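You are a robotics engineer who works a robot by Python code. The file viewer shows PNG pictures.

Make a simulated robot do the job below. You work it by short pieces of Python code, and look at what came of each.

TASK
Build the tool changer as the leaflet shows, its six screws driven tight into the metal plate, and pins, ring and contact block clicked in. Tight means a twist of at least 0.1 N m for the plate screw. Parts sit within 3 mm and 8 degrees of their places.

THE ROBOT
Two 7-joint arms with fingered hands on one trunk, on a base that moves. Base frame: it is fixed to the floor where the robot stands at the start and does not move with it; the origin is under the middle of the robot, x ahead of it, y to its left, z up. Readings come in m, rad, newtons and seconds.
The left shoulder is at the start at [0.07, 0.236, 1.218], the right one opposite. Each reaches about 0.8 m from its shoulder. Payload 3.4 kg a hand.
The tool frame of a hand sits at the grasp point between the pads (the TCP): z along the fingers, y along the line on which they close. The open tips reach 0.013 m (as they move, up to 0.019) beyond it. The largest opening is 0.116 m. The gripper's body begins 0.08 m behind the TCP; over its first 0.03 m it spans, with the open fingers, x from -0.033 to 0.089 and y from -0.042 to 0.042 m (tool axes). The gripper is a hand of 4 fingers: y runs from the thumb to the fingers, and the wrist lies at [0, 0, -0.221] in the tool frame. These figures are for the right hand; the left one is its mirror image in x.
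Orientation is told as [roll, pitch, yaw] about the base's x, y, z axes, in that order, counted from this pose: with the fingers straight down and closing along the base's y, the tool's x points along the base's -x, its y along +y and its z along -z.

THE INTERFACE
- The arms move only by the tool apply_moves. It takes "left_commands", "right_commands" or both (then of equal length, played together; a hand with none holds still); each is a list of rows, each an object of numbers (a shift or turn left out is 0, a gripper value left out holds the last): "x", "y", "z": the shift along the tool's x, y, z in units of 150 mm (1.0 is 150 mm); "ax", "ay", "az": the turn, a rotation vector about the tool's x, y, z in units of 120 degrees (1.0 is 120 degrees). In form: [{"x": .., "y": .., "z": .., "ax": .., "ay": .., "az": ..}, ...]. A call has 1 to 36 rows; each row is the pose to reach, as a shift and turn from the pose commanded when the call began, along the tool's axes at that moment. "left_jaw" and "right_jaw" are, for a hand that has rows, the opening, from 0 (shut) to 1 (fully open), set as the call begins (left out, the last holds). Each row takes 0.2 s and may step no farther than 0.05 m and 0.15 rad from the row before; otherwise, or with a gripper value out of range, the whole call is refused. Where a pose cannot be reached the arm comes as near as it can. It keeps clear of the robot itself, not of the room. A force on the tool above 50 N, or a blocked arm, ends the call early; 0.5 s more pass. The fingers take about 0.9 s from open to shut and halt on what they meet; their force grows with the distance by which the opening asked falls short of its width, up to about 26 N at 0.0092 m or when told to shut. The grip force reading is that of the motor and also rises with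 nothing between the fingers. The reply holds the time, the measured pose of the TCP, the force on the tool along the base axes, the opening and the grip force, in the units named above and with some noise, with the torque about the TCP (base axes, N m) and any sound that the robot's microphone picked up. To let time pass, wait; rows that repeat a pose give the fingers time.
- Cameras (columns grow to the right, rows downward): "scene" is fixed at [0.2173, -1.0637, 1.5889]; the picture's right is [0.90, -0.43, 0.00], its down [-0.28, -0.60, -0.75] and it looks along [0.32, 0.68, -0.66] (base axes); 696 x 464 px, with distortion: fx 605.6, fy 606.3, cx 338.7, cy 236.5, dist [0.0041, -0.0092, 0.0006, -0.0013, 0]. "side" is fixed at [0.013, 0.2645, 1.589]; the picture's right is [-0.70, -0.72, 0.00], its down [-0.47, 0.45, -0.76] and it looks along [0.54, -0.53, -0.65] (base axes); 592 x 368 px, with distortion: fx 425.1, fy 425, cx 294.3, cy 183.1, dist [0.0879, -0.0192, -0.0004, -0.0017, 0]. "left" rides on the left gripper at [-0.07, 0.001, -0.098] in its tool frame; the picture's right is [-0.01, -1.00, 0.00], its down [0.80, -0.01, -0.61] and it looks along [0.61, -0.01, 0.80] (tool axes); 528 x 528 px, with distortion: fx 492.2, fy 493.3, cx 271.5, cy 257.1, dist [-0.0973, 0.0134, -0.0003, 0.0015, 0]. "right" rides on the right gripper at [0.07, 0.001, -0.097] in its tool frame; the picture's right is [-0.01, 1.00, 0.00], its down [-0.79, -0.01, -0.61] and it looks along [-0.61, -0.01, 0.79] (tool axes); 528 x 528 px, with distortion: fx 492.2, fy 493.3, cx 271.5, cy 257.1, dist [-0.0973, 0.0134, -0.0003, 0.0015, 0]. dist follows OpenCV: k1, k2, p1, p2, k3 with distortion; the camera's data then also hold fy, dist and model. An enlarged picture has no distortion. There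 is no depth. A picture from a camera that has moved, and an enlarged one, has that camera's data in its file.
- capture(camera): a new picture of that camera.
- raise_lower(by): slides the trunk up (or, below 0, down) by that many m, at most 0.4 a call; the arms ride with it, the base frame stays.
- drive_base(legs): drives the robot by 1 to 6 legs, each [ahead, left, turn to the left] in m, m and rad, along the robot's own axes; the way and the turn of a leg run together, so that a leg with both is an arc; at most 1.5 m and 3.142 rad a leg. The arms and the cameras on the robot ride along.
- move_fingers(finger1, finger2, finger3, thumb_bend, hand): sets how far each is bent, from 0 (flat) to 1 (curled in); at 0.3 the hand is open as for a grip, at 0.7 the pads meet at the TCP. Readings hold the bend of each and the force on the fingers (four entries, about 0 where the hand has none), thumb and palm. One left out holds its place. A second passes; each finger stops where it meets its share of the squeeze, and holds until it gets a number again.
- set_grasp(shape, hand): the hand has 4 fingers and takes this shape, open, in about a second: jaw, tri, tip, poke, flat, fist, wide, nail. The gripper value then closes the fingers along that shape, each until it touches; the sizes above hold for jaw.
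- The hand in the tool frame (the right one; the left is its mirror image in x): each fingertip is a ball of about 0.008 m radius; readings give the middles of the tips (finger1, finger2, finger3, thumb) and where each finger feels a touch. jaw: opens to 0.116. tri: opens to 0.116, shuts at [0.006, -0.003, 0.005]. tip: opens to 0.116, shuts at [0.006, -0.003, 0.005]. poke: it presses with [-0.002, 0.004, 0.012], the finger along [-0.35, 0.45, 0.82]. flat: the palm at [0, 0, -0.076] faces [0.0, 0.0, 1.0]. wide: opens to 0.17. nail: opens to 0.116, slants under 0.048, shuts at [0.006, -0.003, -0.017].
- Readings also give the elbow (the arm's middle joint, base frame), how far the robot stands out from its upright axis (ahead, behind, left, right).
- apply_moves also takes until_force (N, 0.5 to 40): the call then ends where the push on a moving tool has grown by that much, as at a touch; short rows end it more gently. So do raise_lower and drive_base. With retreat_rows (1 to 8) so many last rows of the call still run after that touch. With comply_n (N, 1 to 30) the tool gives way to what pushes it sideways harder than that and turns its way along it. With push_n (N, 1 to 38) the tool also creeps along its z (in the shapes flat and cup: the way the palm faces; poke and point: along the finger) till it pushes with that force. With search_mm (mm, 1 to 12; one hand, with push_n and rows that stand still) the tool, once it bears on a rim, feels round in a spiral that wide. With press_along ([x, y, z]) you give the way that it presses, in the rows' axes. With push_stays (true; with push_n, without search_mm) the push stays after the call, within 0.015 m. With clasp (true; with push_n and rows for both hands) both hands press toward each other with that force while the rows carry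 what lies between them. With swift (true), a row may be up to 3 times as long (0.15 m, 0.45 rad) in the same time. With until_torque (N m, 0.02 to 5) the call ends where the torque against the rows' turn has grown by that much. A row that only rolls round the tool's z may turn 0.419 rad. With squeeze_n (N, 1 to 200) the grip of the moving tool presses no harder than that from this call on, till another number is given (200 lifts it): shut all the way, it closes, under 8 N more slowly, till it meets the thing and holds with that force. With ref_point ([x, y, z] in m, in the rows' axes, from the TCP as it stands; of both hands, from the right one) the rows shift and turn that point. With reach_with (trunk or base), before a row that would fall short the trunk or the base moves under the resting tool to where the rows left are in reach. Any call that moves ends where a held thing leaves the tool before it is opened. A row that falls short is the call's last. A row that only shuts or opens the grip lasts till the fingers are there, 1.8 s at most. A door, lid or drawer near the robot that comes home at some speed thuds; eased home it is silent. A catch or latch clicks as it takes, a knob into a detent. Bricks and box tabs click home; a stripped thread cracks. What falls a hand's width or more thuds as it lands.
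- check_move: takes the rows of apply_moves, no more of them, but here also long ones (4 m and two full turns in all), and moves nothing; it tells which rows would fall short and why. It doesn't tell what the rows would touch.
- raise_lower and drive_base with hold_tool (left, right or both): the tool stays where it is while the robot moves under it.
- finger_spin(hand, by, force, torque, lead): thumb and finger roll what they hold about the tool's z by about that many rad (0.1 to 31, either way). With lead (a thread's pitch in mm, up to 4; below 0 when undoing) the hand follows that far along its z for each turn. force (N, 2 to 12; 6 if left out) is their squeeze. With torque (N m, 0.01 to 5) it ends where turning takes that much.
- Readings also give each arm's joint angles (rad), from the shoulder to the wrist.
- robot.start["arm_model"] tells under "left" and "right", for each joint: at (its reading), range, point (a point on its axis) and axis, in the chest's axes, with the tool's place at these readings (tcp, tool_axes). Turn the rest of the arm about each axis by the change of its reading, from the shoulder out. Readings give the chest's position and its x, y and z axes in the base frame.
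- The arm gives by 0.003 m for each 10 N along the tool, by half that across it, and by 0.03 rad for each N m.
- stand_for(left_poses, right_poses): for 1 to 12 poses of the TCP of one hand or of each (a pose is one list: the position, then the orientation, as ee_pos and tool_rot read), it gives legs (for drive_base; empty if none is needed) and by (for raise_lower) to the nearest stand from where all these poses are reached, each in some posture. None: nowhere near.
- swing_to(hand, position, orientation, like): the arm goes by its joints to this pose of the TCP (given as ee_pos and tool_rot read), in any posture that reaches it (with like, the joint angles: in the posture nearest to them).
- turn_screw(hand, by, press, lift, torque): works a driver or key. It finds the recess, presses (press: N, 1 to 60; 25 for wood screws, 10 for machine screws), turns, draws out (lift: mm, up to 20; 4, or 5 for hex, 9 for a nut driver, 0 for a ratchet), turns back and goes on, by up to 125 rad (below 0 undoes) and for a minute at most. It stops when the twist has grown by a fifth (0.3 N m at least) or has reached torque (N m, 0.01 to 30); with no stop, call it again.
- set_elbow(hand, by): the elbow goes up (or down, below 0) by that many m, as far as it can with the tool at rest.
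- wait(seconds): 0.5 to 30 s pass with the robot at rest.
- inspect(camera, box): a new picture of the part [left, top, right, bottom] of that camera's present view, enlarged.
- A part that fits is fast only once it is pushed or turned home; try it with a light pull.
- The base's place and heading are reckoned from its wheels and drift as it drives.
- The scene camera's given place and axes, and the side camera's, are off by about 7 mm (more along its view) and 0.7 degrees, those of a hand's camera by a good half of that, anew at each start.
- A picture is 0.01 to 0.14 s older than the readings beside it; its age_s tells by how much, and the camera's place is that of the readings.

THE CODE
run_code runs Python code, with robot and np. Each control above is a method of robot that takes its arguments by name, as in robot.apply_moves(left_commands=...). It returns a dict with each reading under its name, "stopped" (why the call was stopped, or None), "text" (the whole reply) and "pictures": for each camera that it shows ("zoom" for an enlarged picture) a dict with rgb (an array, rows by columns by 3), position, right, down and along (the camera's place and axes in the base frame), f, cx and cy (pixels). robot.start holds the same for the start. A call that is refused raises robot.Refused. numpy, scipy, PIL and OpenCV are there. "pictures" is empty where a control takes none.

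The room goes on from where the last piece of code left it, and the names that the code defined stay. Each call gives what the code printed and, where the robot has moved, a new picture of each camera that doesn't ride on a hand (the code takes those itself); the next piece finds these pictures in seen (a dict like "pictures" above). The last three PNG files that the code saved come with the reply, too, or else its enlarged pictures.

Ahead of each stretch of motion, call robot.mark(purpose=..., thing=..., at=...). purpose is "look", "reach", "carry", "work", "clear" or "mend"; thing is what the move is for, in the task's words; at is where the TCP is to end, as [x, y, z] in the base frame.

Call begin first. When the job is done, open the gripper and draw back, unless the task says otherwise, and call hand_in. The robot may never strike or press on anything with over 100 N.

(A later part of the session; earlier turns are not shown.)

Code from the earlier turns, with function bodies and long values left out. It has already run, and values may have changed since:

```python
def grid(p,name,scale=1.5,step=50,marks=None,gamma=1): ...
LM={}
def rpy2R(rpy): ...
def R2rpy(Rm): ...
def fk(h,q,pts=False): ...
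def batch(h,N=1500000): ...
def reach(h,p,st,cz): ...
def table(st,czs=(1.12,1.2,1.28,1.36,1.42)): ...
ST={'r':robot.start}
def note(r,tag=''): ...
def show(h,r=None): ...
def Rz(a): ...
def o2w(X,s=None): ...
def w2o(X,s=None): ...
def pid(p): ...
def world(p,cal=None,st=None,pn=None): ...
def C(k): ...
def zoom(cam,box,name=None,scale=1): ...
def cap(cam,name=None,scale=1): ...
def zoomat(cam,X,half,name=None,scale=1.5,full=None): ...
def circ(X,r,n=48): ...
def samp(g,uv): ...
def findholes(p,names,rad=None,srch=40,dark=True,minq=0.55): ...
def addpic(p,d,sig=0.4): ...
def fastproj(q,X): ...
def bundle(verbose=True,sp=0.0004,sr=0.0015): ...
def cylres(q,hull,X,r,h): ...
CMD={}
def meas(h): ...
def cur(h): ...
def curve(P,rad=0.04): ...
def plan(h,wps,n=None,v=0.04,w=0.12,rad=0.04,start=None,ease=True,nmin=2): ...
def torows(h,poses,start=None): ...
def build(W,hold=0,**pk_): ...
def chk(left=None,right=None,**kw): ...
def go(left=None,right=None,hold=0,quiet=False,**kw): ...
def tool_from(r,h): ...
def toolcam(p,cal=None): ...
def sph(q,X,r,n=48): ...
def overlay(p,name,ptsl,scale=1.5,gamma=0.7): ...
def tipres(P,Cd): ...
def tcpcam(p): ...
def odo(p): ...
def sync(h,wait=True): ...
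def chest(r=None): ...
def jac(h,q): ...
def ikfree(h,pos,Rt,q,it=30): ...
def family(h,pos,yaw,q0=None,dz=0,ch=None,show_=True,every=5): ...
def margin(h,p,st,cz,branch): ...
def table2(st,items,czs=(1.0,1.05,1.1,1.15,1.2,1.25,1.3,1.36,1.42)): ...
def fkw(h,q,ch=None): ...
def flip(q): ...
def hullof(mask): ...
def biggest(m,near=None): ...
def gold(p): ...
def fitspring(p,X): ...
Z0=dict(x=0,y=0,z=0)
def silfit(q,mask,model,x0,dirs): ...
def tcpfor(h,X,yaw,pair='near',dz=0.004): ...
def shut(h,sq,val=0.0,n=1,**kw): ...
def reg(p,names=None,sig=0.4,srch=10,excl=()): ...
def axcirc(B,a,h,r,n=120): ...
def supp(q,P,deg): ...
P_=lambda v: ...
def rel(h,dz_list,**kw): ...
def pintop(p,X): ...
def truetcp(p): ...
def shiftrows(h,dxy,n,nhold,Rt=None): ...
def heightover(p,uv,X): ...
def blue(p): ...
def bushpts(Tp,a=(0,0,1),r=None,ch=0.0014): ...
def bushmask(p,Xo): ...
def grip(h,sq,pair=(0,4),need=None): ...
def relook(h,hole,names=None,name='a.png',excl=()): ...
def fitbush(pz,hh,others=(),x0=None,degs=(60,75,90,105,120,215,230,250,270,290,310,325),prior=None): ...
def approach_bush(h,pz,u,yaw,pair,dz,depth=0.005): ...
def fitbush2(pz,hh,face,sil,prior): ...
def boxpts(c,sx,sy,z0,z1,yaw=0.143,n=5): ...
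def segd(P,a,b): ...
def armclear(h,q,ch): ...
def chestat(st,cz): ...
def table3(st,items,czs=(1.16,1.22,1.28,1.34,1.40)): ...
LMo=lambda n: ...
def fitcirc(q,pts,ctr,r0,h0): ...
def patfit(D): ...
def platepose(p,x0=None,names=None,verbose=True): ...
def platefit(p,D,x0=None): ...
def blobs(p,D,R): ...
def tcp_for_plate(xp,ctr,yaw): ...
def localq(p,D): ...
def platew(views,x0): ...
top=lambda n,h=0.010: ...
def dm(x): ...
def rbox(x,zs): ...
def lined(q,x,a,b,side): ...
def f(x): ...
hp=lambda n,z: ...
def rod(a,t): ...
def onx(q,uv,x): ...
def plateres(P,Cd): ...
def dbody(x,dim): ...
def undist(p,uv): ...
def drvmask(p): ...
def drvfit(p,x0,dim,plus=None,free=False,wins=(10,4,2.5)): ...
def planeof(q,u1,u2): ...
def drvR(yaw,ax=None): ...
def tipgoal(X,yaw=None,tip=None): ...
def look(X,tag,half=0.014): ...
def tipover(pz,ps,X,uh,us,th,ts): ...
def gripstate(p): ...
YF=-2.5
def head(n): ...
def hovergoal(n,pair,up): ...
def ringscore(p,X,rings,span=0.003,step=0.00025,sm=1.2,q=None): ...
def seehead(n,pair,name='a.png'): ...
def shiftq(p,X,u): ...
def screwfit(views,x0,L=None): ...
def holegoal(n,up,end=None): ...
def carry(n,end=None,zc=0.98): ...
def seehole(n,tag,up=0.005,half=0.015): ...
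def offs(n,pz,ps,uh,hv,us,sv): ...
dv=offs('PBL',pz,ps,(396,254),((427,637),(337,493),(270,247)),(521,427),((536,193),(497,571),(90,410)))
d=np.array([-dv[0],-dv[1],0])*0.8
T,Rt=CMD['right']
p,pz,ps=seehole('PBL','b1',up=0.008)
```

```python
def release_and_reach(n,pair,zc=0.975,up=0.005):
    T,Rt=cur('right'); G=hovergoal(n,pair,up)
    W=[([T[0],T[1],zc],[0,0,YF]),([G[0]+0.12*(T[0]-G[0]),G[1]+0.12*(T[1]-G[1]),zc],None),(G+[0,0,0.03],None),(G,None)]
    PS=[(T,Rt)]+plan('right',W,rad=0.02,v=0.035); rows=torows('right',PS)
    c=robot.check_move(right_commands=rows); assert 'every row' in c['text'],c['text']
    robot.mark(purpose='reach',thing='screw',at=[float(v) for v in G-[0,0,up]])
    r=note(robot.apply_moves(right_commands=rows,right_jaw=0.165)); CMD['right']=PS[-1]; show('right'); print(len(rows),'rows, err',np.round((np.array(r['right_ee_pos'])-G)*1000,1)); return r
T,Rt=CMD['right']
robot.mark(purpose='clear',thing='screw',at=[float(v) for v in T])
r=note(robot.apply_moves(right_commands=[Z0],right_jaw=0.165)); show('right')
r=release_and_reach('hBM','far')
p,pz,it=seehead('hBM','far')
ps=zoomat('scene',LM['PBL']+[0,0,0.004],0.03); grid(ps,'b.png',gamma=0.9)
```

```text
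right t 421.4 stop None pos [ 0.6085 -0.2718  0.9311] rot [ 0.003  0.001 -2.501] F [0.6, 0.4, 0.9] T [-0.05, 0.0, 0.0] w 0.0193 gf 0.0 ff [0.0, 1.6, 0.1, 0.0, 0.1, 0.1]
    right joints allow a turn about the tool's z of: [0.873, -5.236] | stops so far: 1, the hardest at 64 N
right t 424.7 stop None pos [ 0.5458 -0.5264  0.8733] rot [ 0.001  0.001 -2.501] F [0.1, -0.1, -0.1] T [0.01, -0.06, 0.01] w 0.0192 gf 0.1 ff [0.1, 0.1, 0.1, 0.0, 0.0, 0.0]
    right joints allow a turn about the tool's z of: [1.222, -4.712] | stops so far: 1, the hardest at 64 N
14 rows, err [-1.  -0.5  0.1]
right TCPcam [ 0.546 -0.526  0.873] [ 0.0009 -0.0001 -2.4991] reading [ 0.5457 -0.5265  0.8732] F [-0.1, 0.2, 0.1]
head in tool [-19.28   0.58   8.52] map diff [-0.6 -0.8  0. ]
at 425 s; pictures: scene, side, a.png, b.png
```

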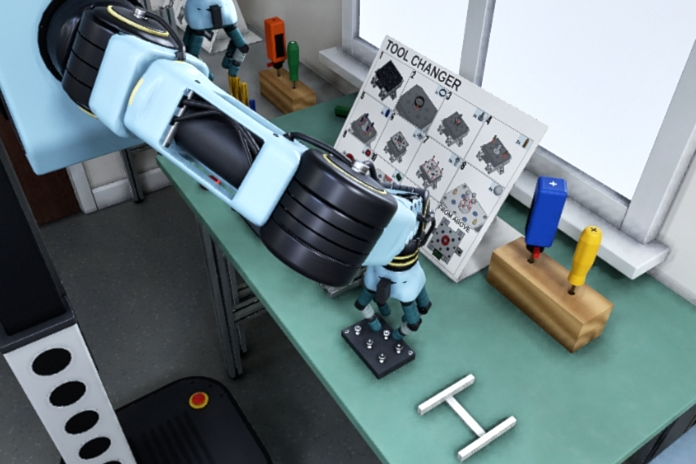

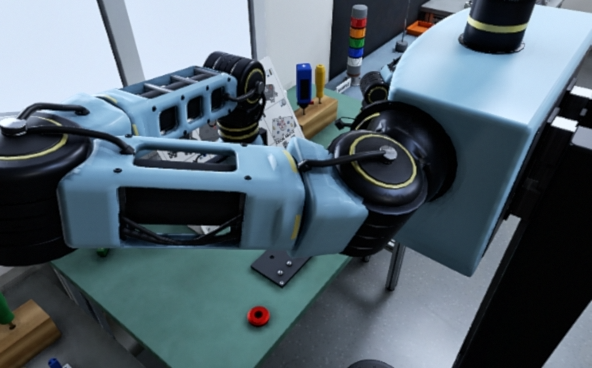

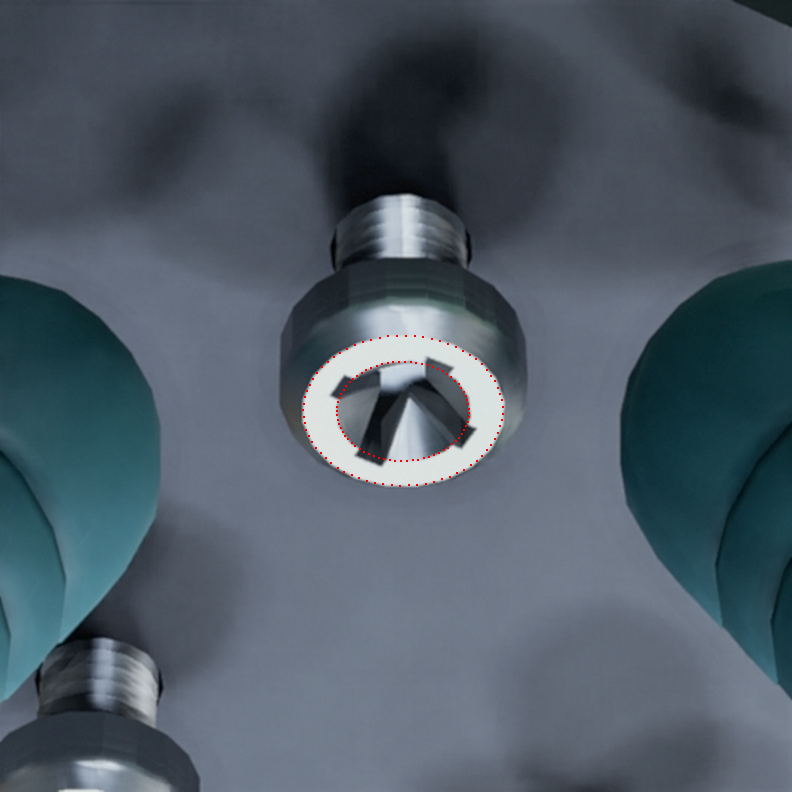

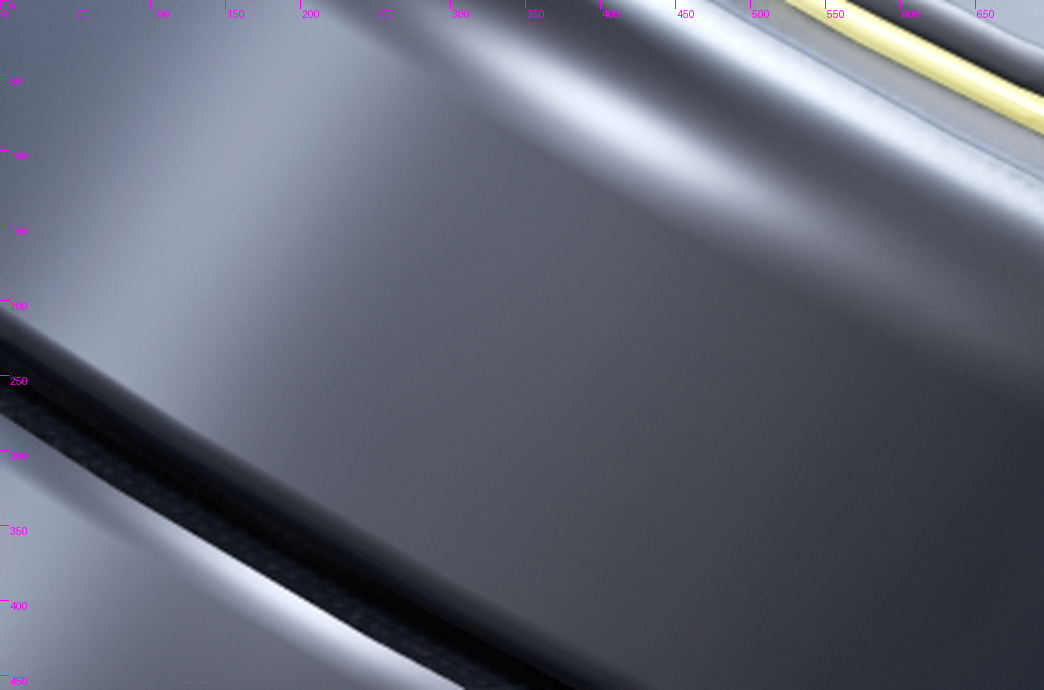

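```python
def pick(n,pair,it,hole):
    sx=0.019 if pair=='near' else -0.019; idx=(0,4) if pair=='near' else (1,2)
    T,Rt=CMD['right']; d=Rt@np.array([it[0]-sx,it[1],0]); dz=T[2]-0.8682
    go(right=[(T+d-[0,0,0.4*dz],None),(T+d-[0,0,dz+0.0015],None)],v=0.0018,rad=0.0003,ease=False,until_force=2,quiet=True); print(ST['r']['stopped'],ST['r']['right_ee_pos'])
    p,pz,it=seehead(n,pair,'c.png'); e=it[0]-sx+(it[2]-0.0039)*(0.87 if pair=='far' else 0.5); print('x error mm',round(e*1000,2))
    if abs(e)>0.0009 or it[2]>0.0052: print('NOT centred'); return None
    grip('right',5,pair=idx); CMD['right']=None; sync('right',wait=False); T,Rt=CMD['right']
    end=np.array([sx+0.0002,0.0003,0.0238]); G=holegoal(hole,0.0035,end); zc=0.98
    PS1=plan('right',[(T+[0,0,0.012],None)],v=0.004); CMD['right']=PS1[-1]
    PS2=plan('right',[([T[0]+0.12*(G[0]-T[0]),T[1]+0.12*(G[1]-T[1]),zc],[0,0,YF]),([G[0],G[1],zc],None),(G,None)],rad=0.022,v=0.03); CMD['right']=(T,Rt)
    rows=torows('right',PS1[:-1]+PS2); c=robot.check_move(right_commands=rows); assert 'every row' in c['text'],c['text']
    robot.mark(purpose='carry',thing='screw',at=[float(v) for v in G-[0,0,0.0125]])
    r=note(robot.apply_moves(right_commands=rows)); CMD['right']=None; show('right'); print(len(rows),'rows'); return r
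r=pick('hBM','far',it,'PBM')
if r:
    p,pz,ps=seehole('PBM','b2',up=0.008); pp=zoomat('scene',LM['PBL']+[0,0,0.004],0.03); grid(pp,'c.png',gamma=0.9)
```

```text
stopped in row 4 (right hand): the force on the tool changed by as much as was asked; the commanded pose now lies on the row's line, as far along as the tool got [0.5475, -0.5273, 0.8675]
right TCPcam [ 0.5464 -0.5272  0.8693] [ 0.0004 -0.0012 -2.4986] reading [ 0.5474 -0.5272  0.8677] F [-0.3, 0.3, -0.4]
head in tool [-19.53  -0.23   4.82] map diff [-0.9 -1.5  0. ]
x error mm 0.27
right t 428.8 stop None pos [ 0.5474 -0.5272  0.8678] rot [ 0.001  0.001 -2.501] F [-0.5, -0.3, 1.2] T [-0.02, 0.03, -0.02] w 0.0022 gf 5.3 ff [0.0, 5.1, 5.0, 0.0, 0.0, 0.1]
    right joints allow a turn about the tool's z of: [1.222, -4.712] | stops so far: 1, the hardest at 64 N
   tips [[0.0199, 0.006, 0.0043], [-0.0194, 0.0096, 0.0033], [-0.0187, -0.012, 0.005], [0.0183, -0.0052, 0.0036]] touch [None, [-0.0195, 0.0042, 0.0049], [-0.0193, -0.0059, 0.0063], None]
right TCPcam [ 0.5464 -0.5271  0.8695] [ 0.0005 -0.0014 -2.4986] reading [ 0.5474 -0.5272  0.8678] F [-0.5, -0.3, 1.2]
right t 433.2 stop None pos [ 0.6162 -0.3225  0.9442] rot [ 0.003  0.001 -2.501] F [-0.2, -0.4, 0.1] T [0.0, 0.01, 0.0] w 0.002 gf 4.8 ff [0.0, 4.8, 4.8, 0.0, 0.0, 0.1]
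    right joints allow a turn about the tool's z of: [0.873, -5.061] | stops so far: 1, the hardest at 64 N
18 rows
right TCPcam [ 0.6162 -0.3225  0.9452] [ 0.0002 -0.0014 -2.5004] reading [ 0.616  -0.3229  0.9439] F [0.4, -0.2, -0.5]
[0.0, 4.8, 4.7, 0.0, 0.0, 0.1]
at 434 s; pictures: scene, side, a.png, b.png, c.png
```

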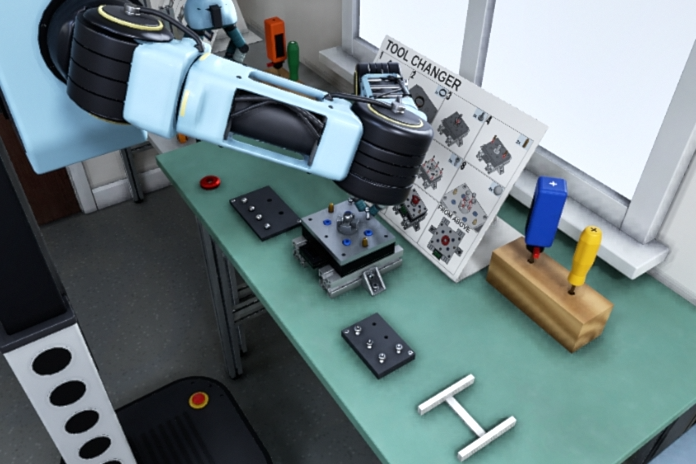

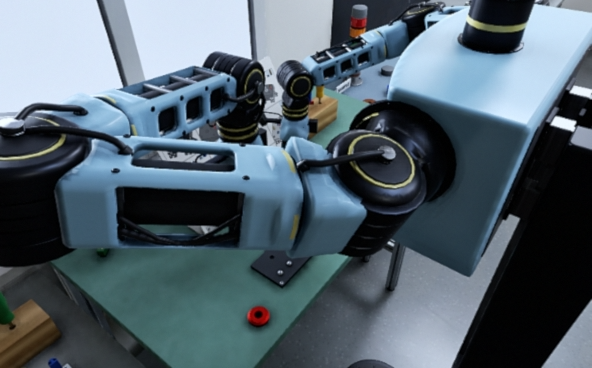

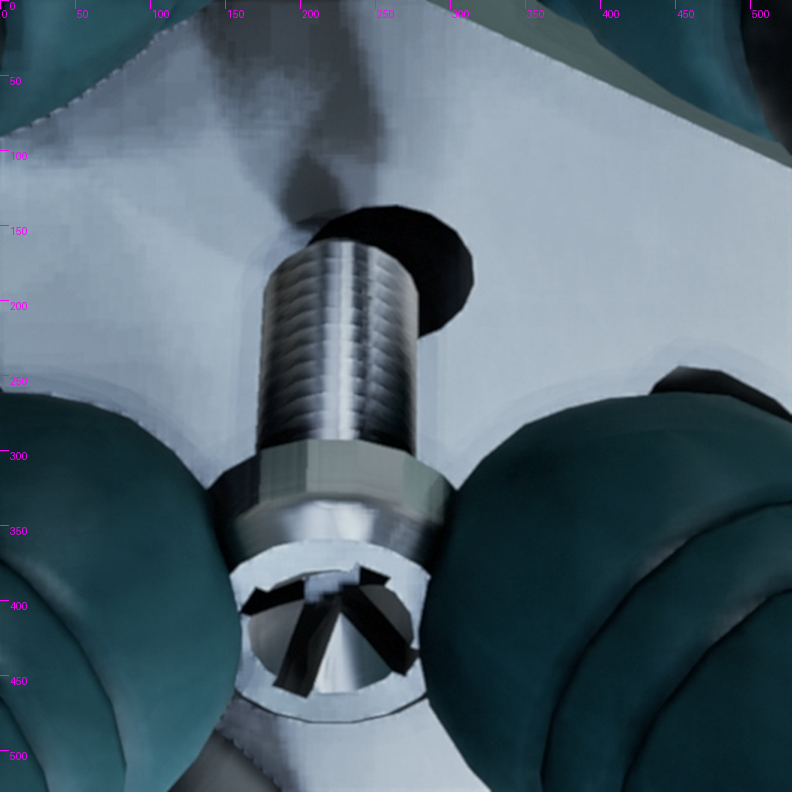

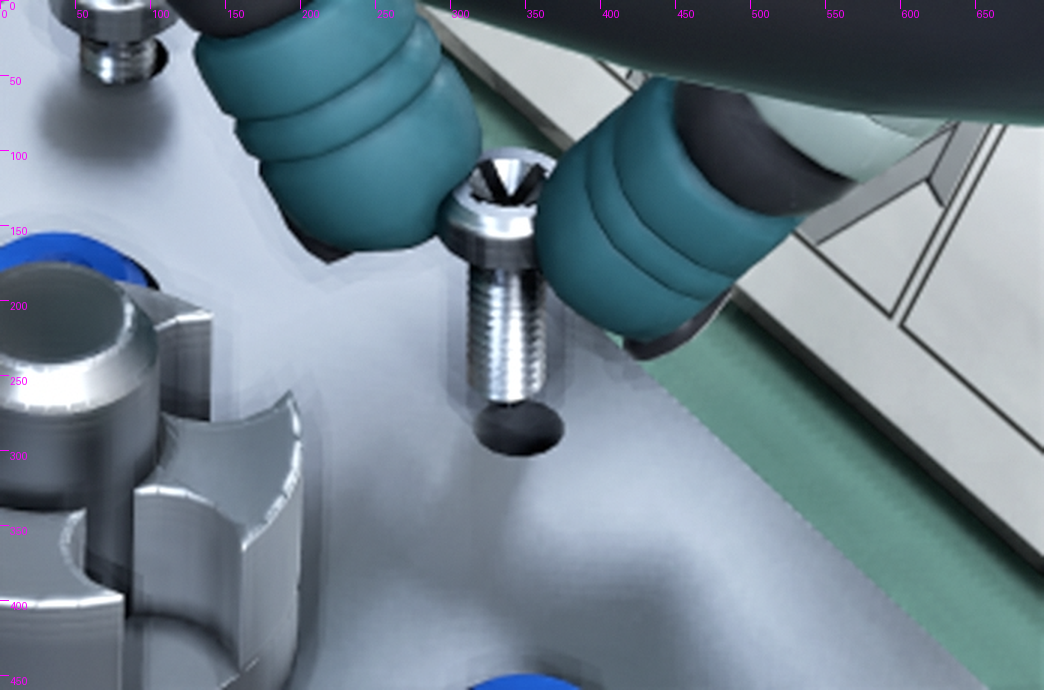

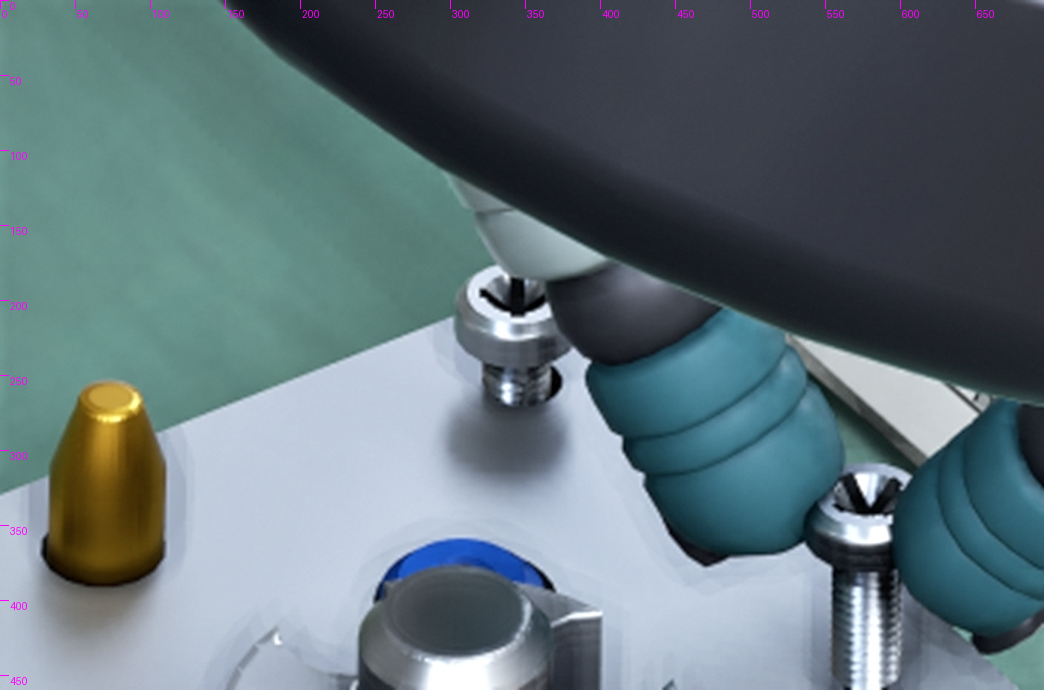

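```python
dv=offs('PBM',pz,ps,(387,275),((331,631),(263,419),(270,240)),(519,429),((510,180),(469,545),(90,404)))
def nudge(dv,g=0.85,zleft=0.0012):
    T,Rt=CMD['right']; return go(right=[(T+[-g*dv[0],-g*dv[1],-(dv[2]-zleft)],None)],v=0.0015,until_force=2.5,quiet=True)
nudge(dv); p,pz,ps=seehole('PBM','b2',up=0.008)
```

```text
screw lean [-11.  20.] len 19.8 res [ 0.1 -0.   0.1 -0.  -0.1  0.  -0.2 -0.1 -0.1  0.2  0. ]
end-hole [0.01 2.25 2.41] end in tool [-19.   -0.6  24.8]
right TCPcam [ 0.6172 -0.3244  0.9418] [ 0.002   0.0002 -2.4995] reading [ 0.6173 -0.3245  0.9426] F [0.2, 0.3, -0.6]
[0.1, 4.7, 4.8, 0.0, 0.0, 0.0]
at 435 s; pictures: scene, side, a.png, b.png
```

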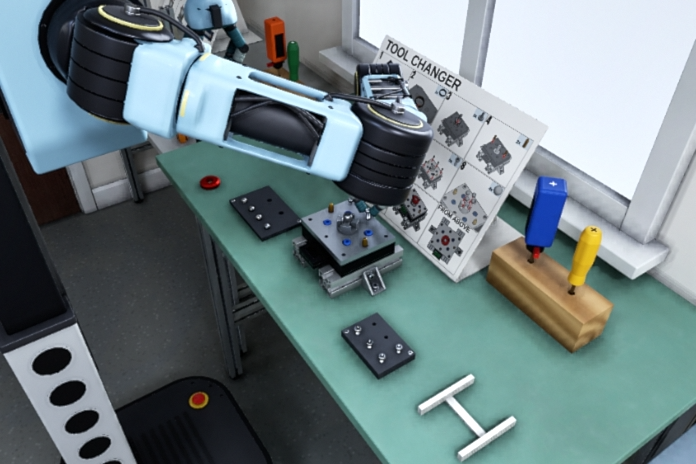

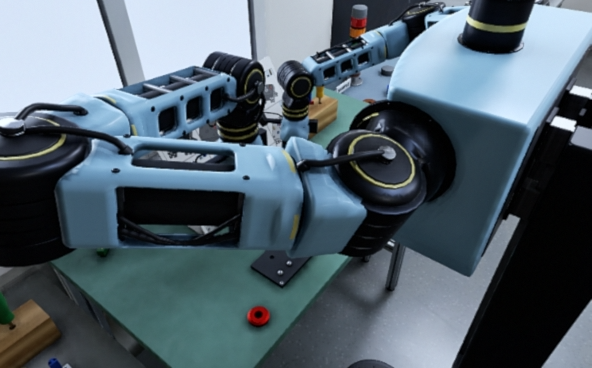

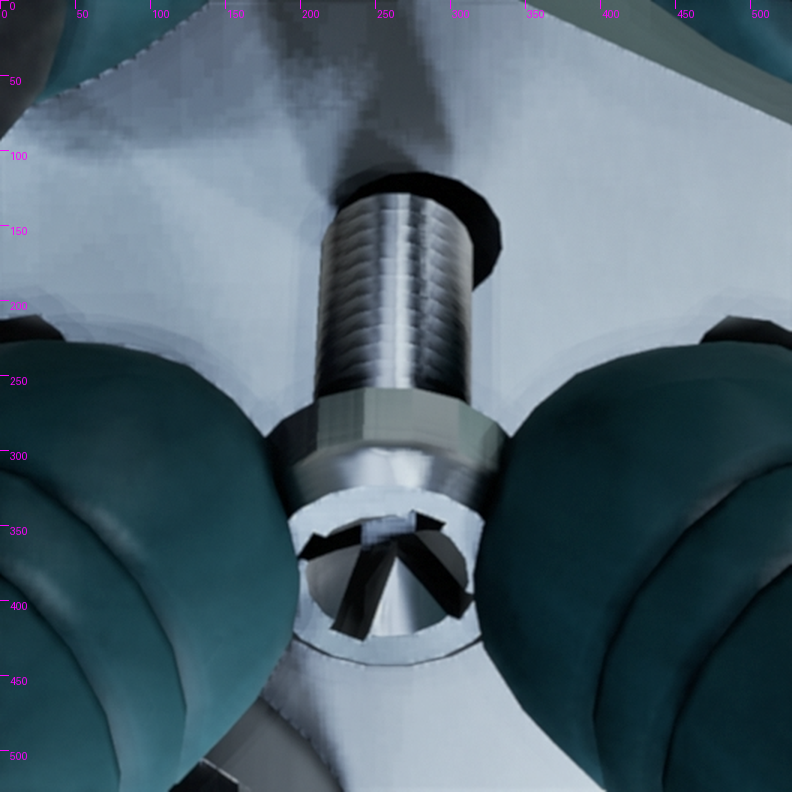

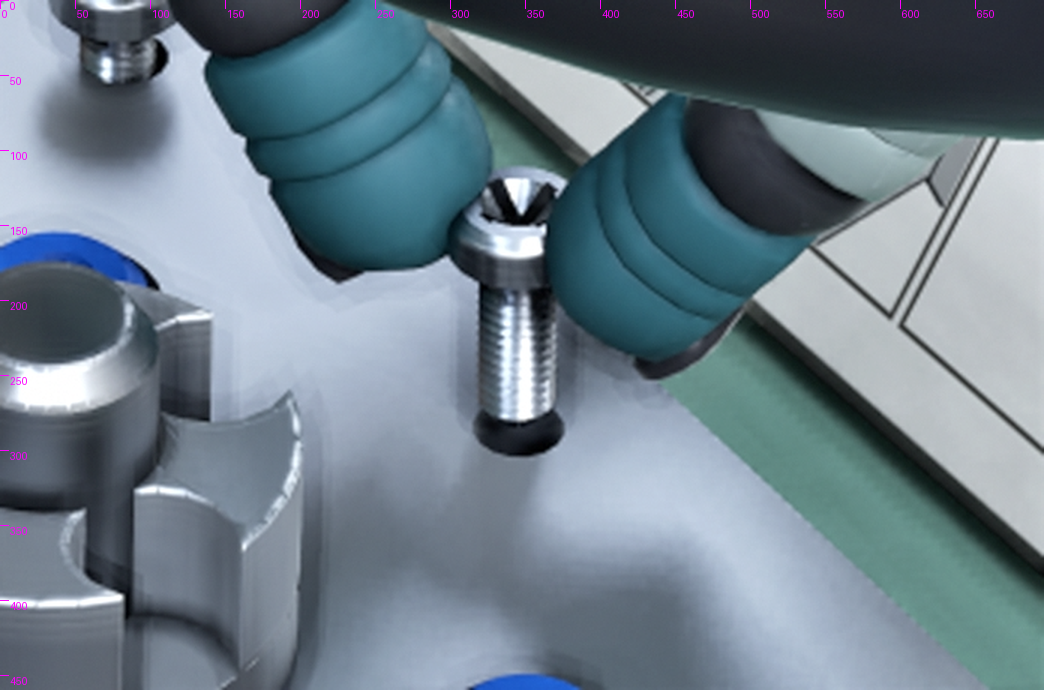

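```python
dv=offs('PBM',pz,ps,(415,241),((388,575),(320,473),(270,193)),(519,429),((521,199),(479,556),(90,422)))
def insert(dv,depth=0.0085,g=0.85):
    T,Rt=CMD['right']; d=np.array([-dv[0],-dv[1],0])*g
    robot.mark(purpose='work',thing='screw',at=[float(v) for v in T+d-[0,0,dv[2]+depth]])
    PS=[(T+d*0.7,Rt),(T+d-[0,0,0.0004],Rt)]+[(T+d-[0,0,z],Rt) for z in np.linspace(0.0004,dv[2]+depth,8)[1:]]
    r=note(robot.apply_moves(right_commands=torows('right',PS),until_force=2)); CMD['right']=None; show('right'); return r
insert(dv); p,pz,ps=seehole('PBM','b2',up=0.008); print(ST['r']['right_mean force'])
```

```text
screw lean [-2. 25.] len 19.74 res [-0.2  0.3  0.  -0.2  0.5 -0.3 -0.2  0.5 -0.   0.3 -0.6]
end-hole [0.4  1.2  1.19] end in tool [-18.   -0.6  23.3]
right t 437.8 stop None pos [ 0.615  -0.3257  0.9323] rot [ 0.001  0.001 -2.501] F [0.9, -0.5, -1.0] T [0.02, -0.02, 0.02] w 0.0016 gf 5.6 ff [0.0, 5.4, 4.7, 0.0, 0.0, 0.1]
    right joints allow a turn about the tool's z of: [0.873, -5.061] | stops so far: 1, the hardest at 64 N
right TCPcam [ 0.6144 -0.3247  0.9324] [-0.0001 -0.0008 -2.499 ] reading [ 0.6149 -0.3259  0.9325] F [0.5, 0.6, -0.5]
[0.1, 5.0, 4.9, 0.0, 0.0, 0.0]
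[0.42, 0.02, 0.02]
at 438 s; pictures: scene, side, a.png, b.png
```

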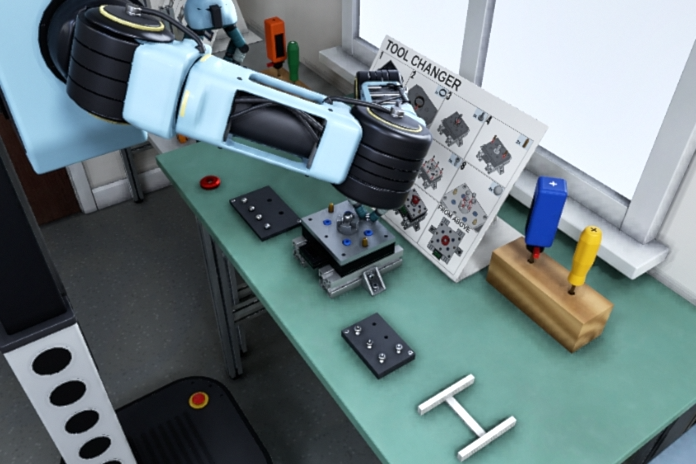

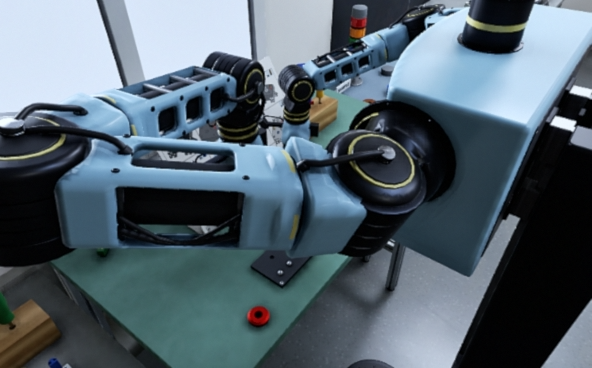

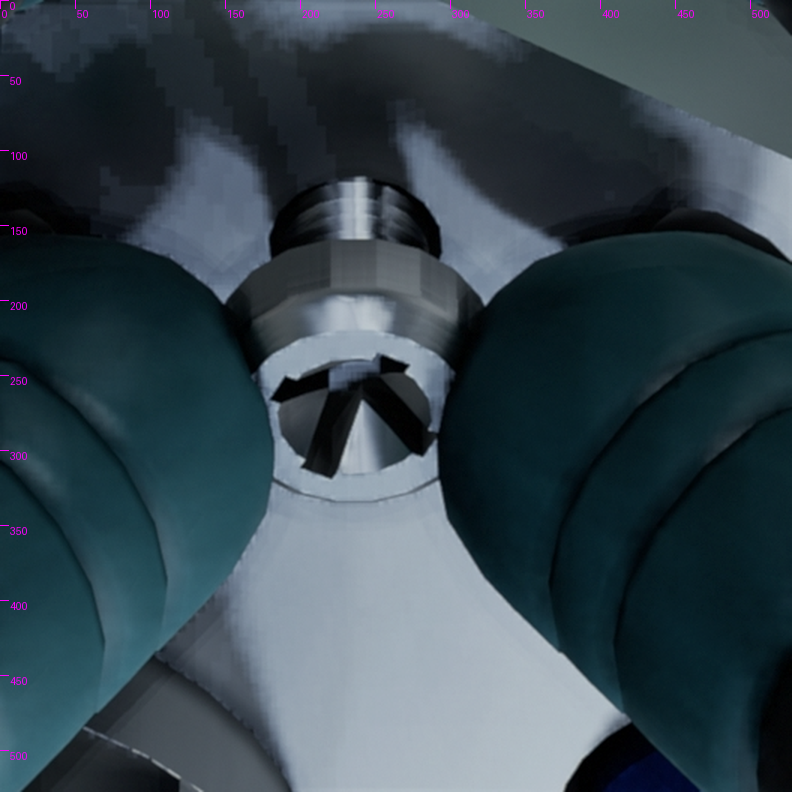

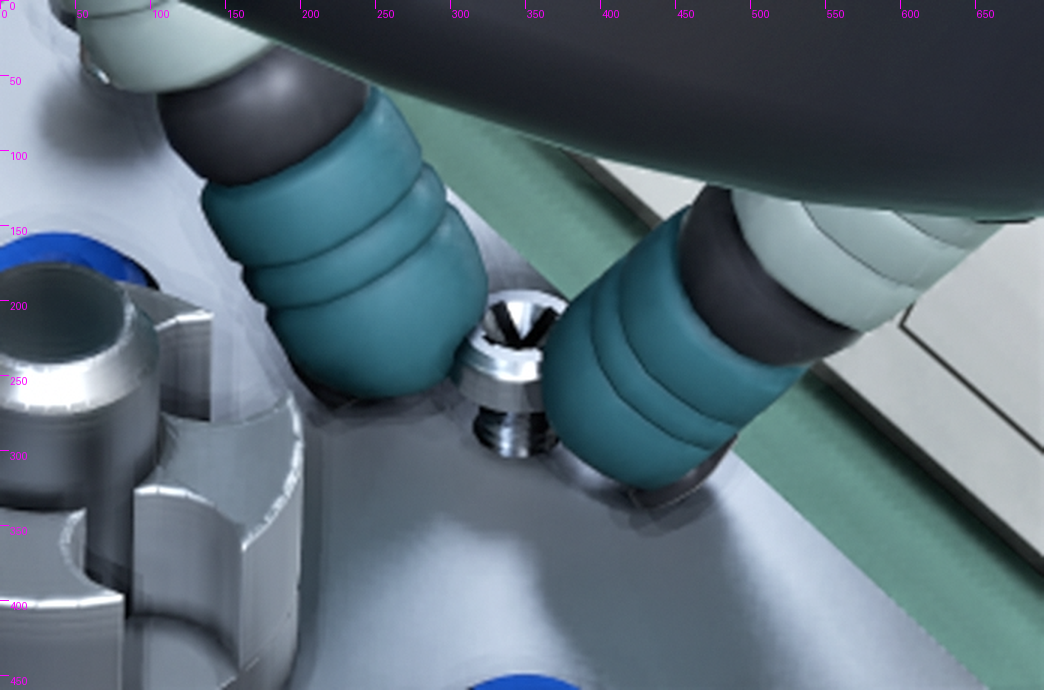

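```python
def letgo():
    T,Rt=cur('right'); robot.mark(purpose='clear',thing='screw',at=[float(v) for v in T])
    r=note(robot.apply_moves(right_commands=[Z0],right_jaw=0.165)); print('open',r['right_gripper_width'],r['right_finger forces'],r.get('heard'))
letgo(); release_and_reach('hBR','far'); p,pz,it=seehead('hBR','far','c.png')
assert abs(it[0]+0.019)<0.0035 and abs(it[1])<0.0035
r=pick('hBR','far',it,'PBR')
if r: p,pz,ps=seehole('PBR','b3',up=0.008)
```

```text
open 0.0187 [0.0, 0.1, 0.0, 0.0, 0.0, 0.0] None
right t 442.3 stop None pos [ 0.5509 -0.5601  0.8735] rot [ 0.002  0.002 -2.508] F [0.6, -0.2, 0.1] T [0.02, 0.04, -0.01] w 0.0191 gf 0.1 ff [0.1, 0.1, 0.1, 0.0, 0.1, 0.0]
    right joints allow a turn about the tool's z of: [1.222, -4.712] | stops so far: 1, the hardest at 64 N
13 rows, err [-0.4 -2.6  0.3]
right TCPcam [ 0.5507 -0.5596  0.874 ] [ 0.0017  0.0034 -2.508 ] reading [ 0.551  -0.5599  0.8735] F [-0.2, 0.5, -0.7]
head in tool [-18.56  -0.96   9.39] map diff [-0.9 -0.9  0. ]
stopped in row 5 (right hand): the force on the tool changed by as much as was asked; the commanded pose now lies on the row's line, as far along as the tool got [0.5513, -0.5567, 0.8686]
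right TCPcam [ 0.5518 -0.5582  0.8696] [ 0.0025  0.0022 -2.5067] reading [ 0.5512 -0.5567  0.8687] F [-0.1, -0.4, -0.2]
head in tool [-21.12   0.68   5.1 ] map diff [-0.9 -2.4  0. ]
x error mm -1.08
NOT centred
at 445 s; pictures: scene, side, c.png
```

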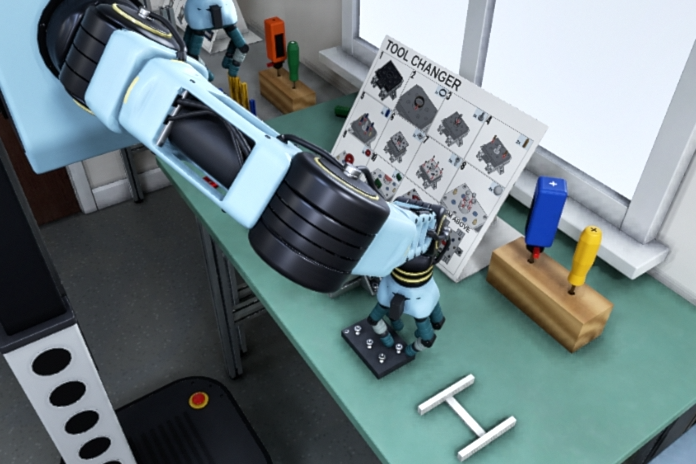

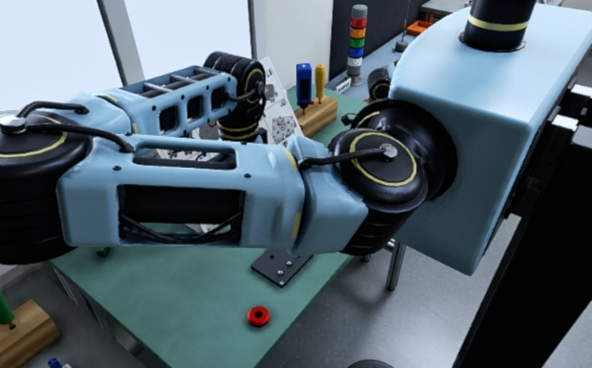

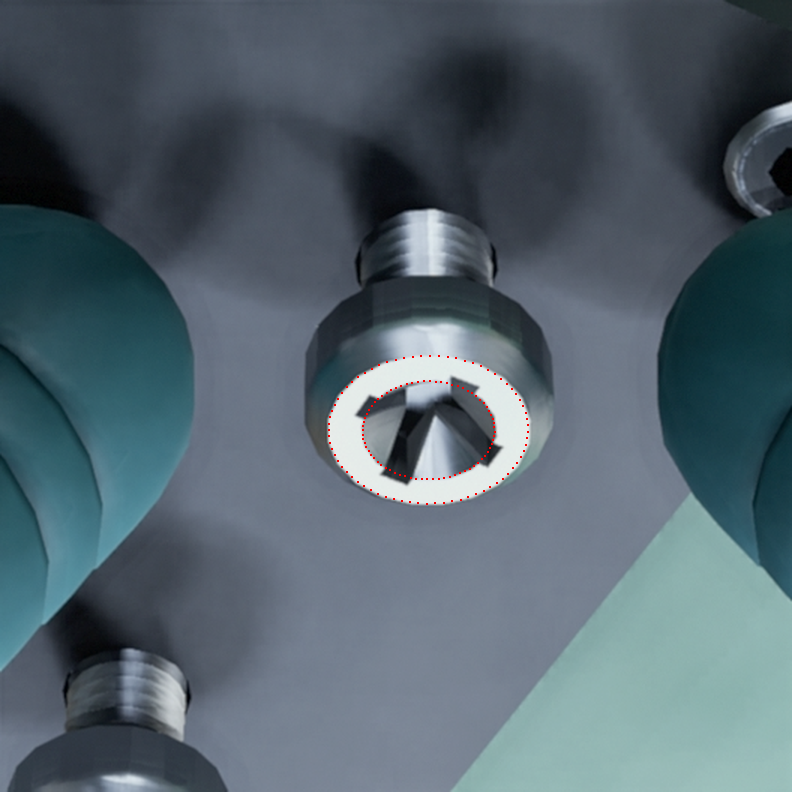

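```python
def closecarry(pair,hole,e=0.0):
    sx=0.019 if pair=='near' else -0.019; idx=(0,4) if pair=='near' else (1,2)
    rows=[dict(x=e/0.15)]*3
    r=note(robot.apply_moves(right_commands=rows,right_jaw=0.0,squeeze_n=5))
    for i in range(3):
        if min(r['right_finger forces'][j] for j in idx)>=2.5: break
        r=note(robot.wait(seconds=0.5))
    else: raise RuntimeError('no grip')
    print(r['right_finger forces'],r.get('right_touch'))
    CMD['right']=None; sync('right',wait=False); T,Rt=CMD['right']
    end=np.array([sx+0.0002,0.0003,0.0238]); G=holegoal(hole,0.0035,end); zc=0.98
    PS1=plan('right',[(T+[0,0,0.012],None)],v=0.004); CMD['right']=PS1[-1]
    PS2=plan('right',[([T[0]+0.12*(G[0]-T[0]),T[1]+0.12*(G[1]-T[1]),zc],[0,0,YF]),([G[0],G[1],zc],None),(G,None)],rad=0.022,v=0.03); CMD['right']=(T,Rt)
    rows=torows('right',PS1[:-1]+PS2); c=robot.check_move(right_commands=rows); assert 'every row' in c['text'],c['text']
    robot.mark(purpose='carry',thing='screw',at=[float(v) for v in G-[0,0,0.0125]])
    r=note(robot.apply_moves(right_commands=rows)); CMD['right']=None; show('right'); print(len(rows),'rows'); return r
def pick(n,pair,it,hole):
    sx=0.019 if pair=='near' else -0.019
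    T,Rt=CMD['right']; d=Rt@np.array([it[0]-sx,it[1],0])*0.7; dz=T[2]-0.8682
    go(right=[(T+d-[0,0,0.4*dz],None),(T+d-[0,0,dz+0.0015],None)],v=0.0018,rad=0.0003,ease=False,until_force=2,quiet=True); print(ST['r']['stopped'] is not None,ST['r']['right_ee_pos'])
    p,pz,it=seehead(n,pair,'c.png'); e=it[0]-sx+(it[2]-0.0039)*(0.87 if pair=='far' else 0.5); print('x error mm',round(e*1000,2))
    if abs(e)>0.002 or ST['r']['right_ee_pos'][2]>0.8698: print('NOT centred'); return None
    return closecarry(pair,hole,0.8*e if abs(e)>0.0005 else 0.0)
r=closecarry('far','PBR',-0.0009); p,pz,ps=seehole('PBR','b3',up=0.008)
```

```text
[0.0, 4.9, 4.9, 0.0, 0.0, 0.1] [None, [-0.0195, 0.0061, 0.0052], [-0.0188, -0.0052, 0.0055], None]
right TCPcam [ 0.5506 -0.5574  0.8687] [ 0.0002  0.0029 -2.506 ] reading [ 0.5515 -0.5578  0.8693] F [-0.2, 0.4, 1.0]
right t 450.3 stop None pos [ 0.6236 -0.3799  0.9456] rot [ 0.001  0.001 -2.498] F [0.4, 0.8, -0.5] T [-0.03, 0.0, 0.01] w 0.0016 gf 5.1 ff [0.0, 4.9, 4.9, 0.0, 0.1, 0.1]
    right joints allow a turn about the tool's z of: [1.047, -4.887] | stops so far: 1, the hardest at 64 N
17 rows
right TCPcam [ 0.6239 -0.3794  0.9447] [ 0.0012  0.0002 -2.4969] reading [ 0.6237 -0.38    0.9456] F [0.5, 0.9, -0.1]
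[0.0, 4.8, 4.8, 0.0, 0.0, 0.1]
at 451 s; pictures: scene, side, a.png, b.png
```

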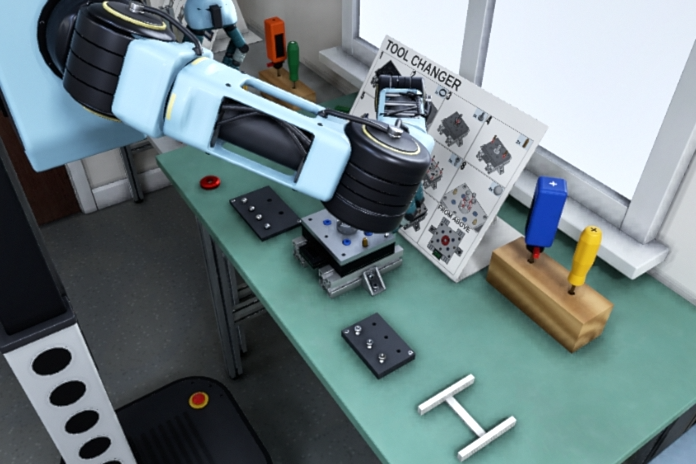

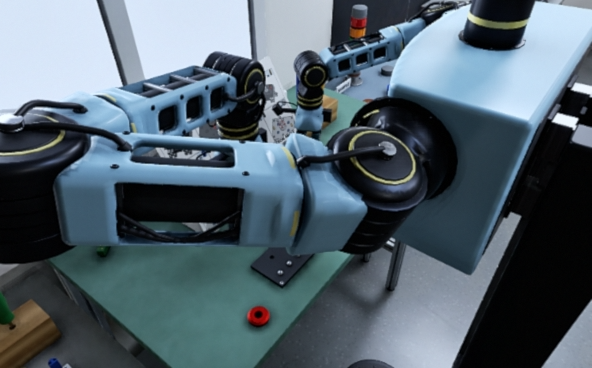

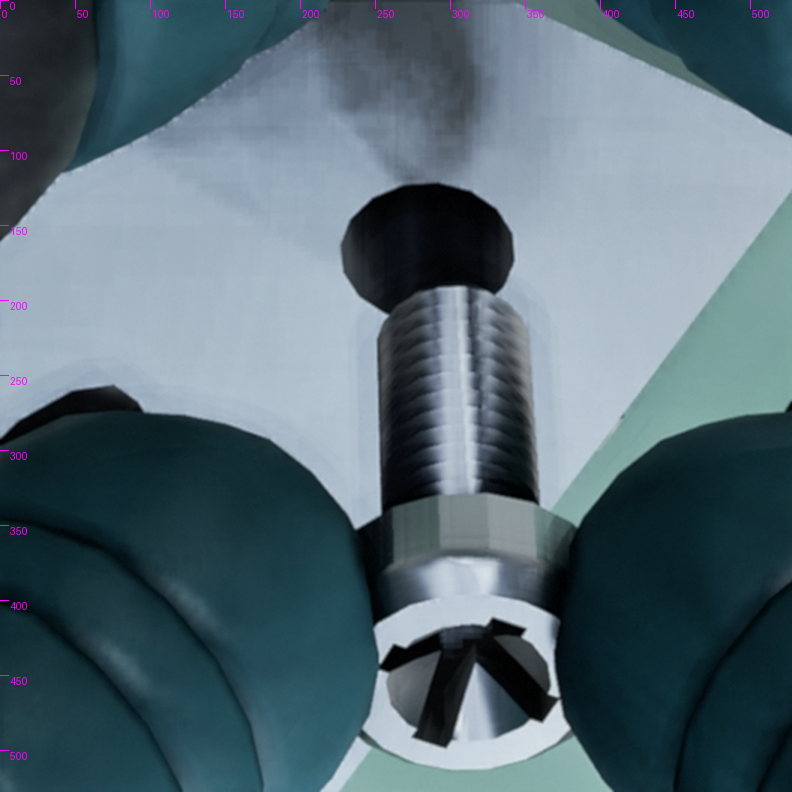

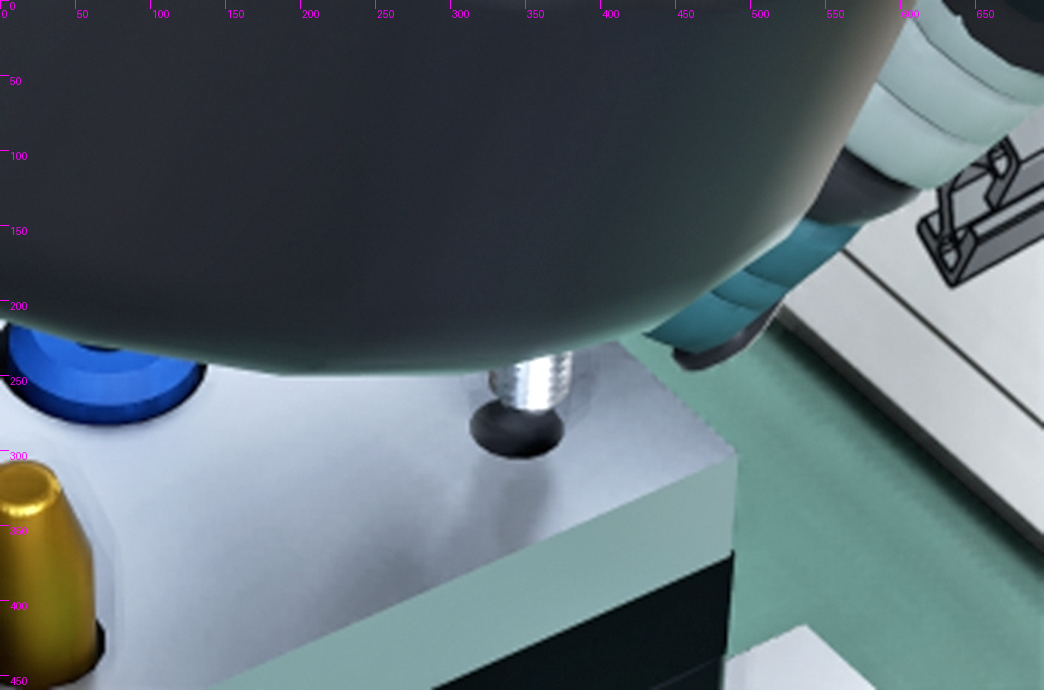

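```python
dv=offs('PBR',pz,ps,(428,252),((469,682),(378,530),(270,286)),(517,428),(None,(489,571),(90,412)))
nudge(dv,g=0.7,zleft=0.0015); p,pz,ps=seehole('PBR','b3',up=0.008)
```

```text
screw lean [  6. -17.] len 19.8 res [-0.   0.   0.3 -0.1 -0.5 -0.1  0.1 -0.2 -0. ]
end-hole [ 0.07 -1.17  4.24] end in tool [-18.9   0.5  23. ]
right TCPcam [ 0.6251 -0.3765  0.9424] [ 0.003   0.0028 -2.4966] reading [ 0.6237 -0.377   0.9412] F [-0.1, 0.0, 0.6]
[0.0, 4.8, 4.9, 0.0, 0.0, 0.1]
at 453 s; pictures: scene, side, a.png, b.png
```

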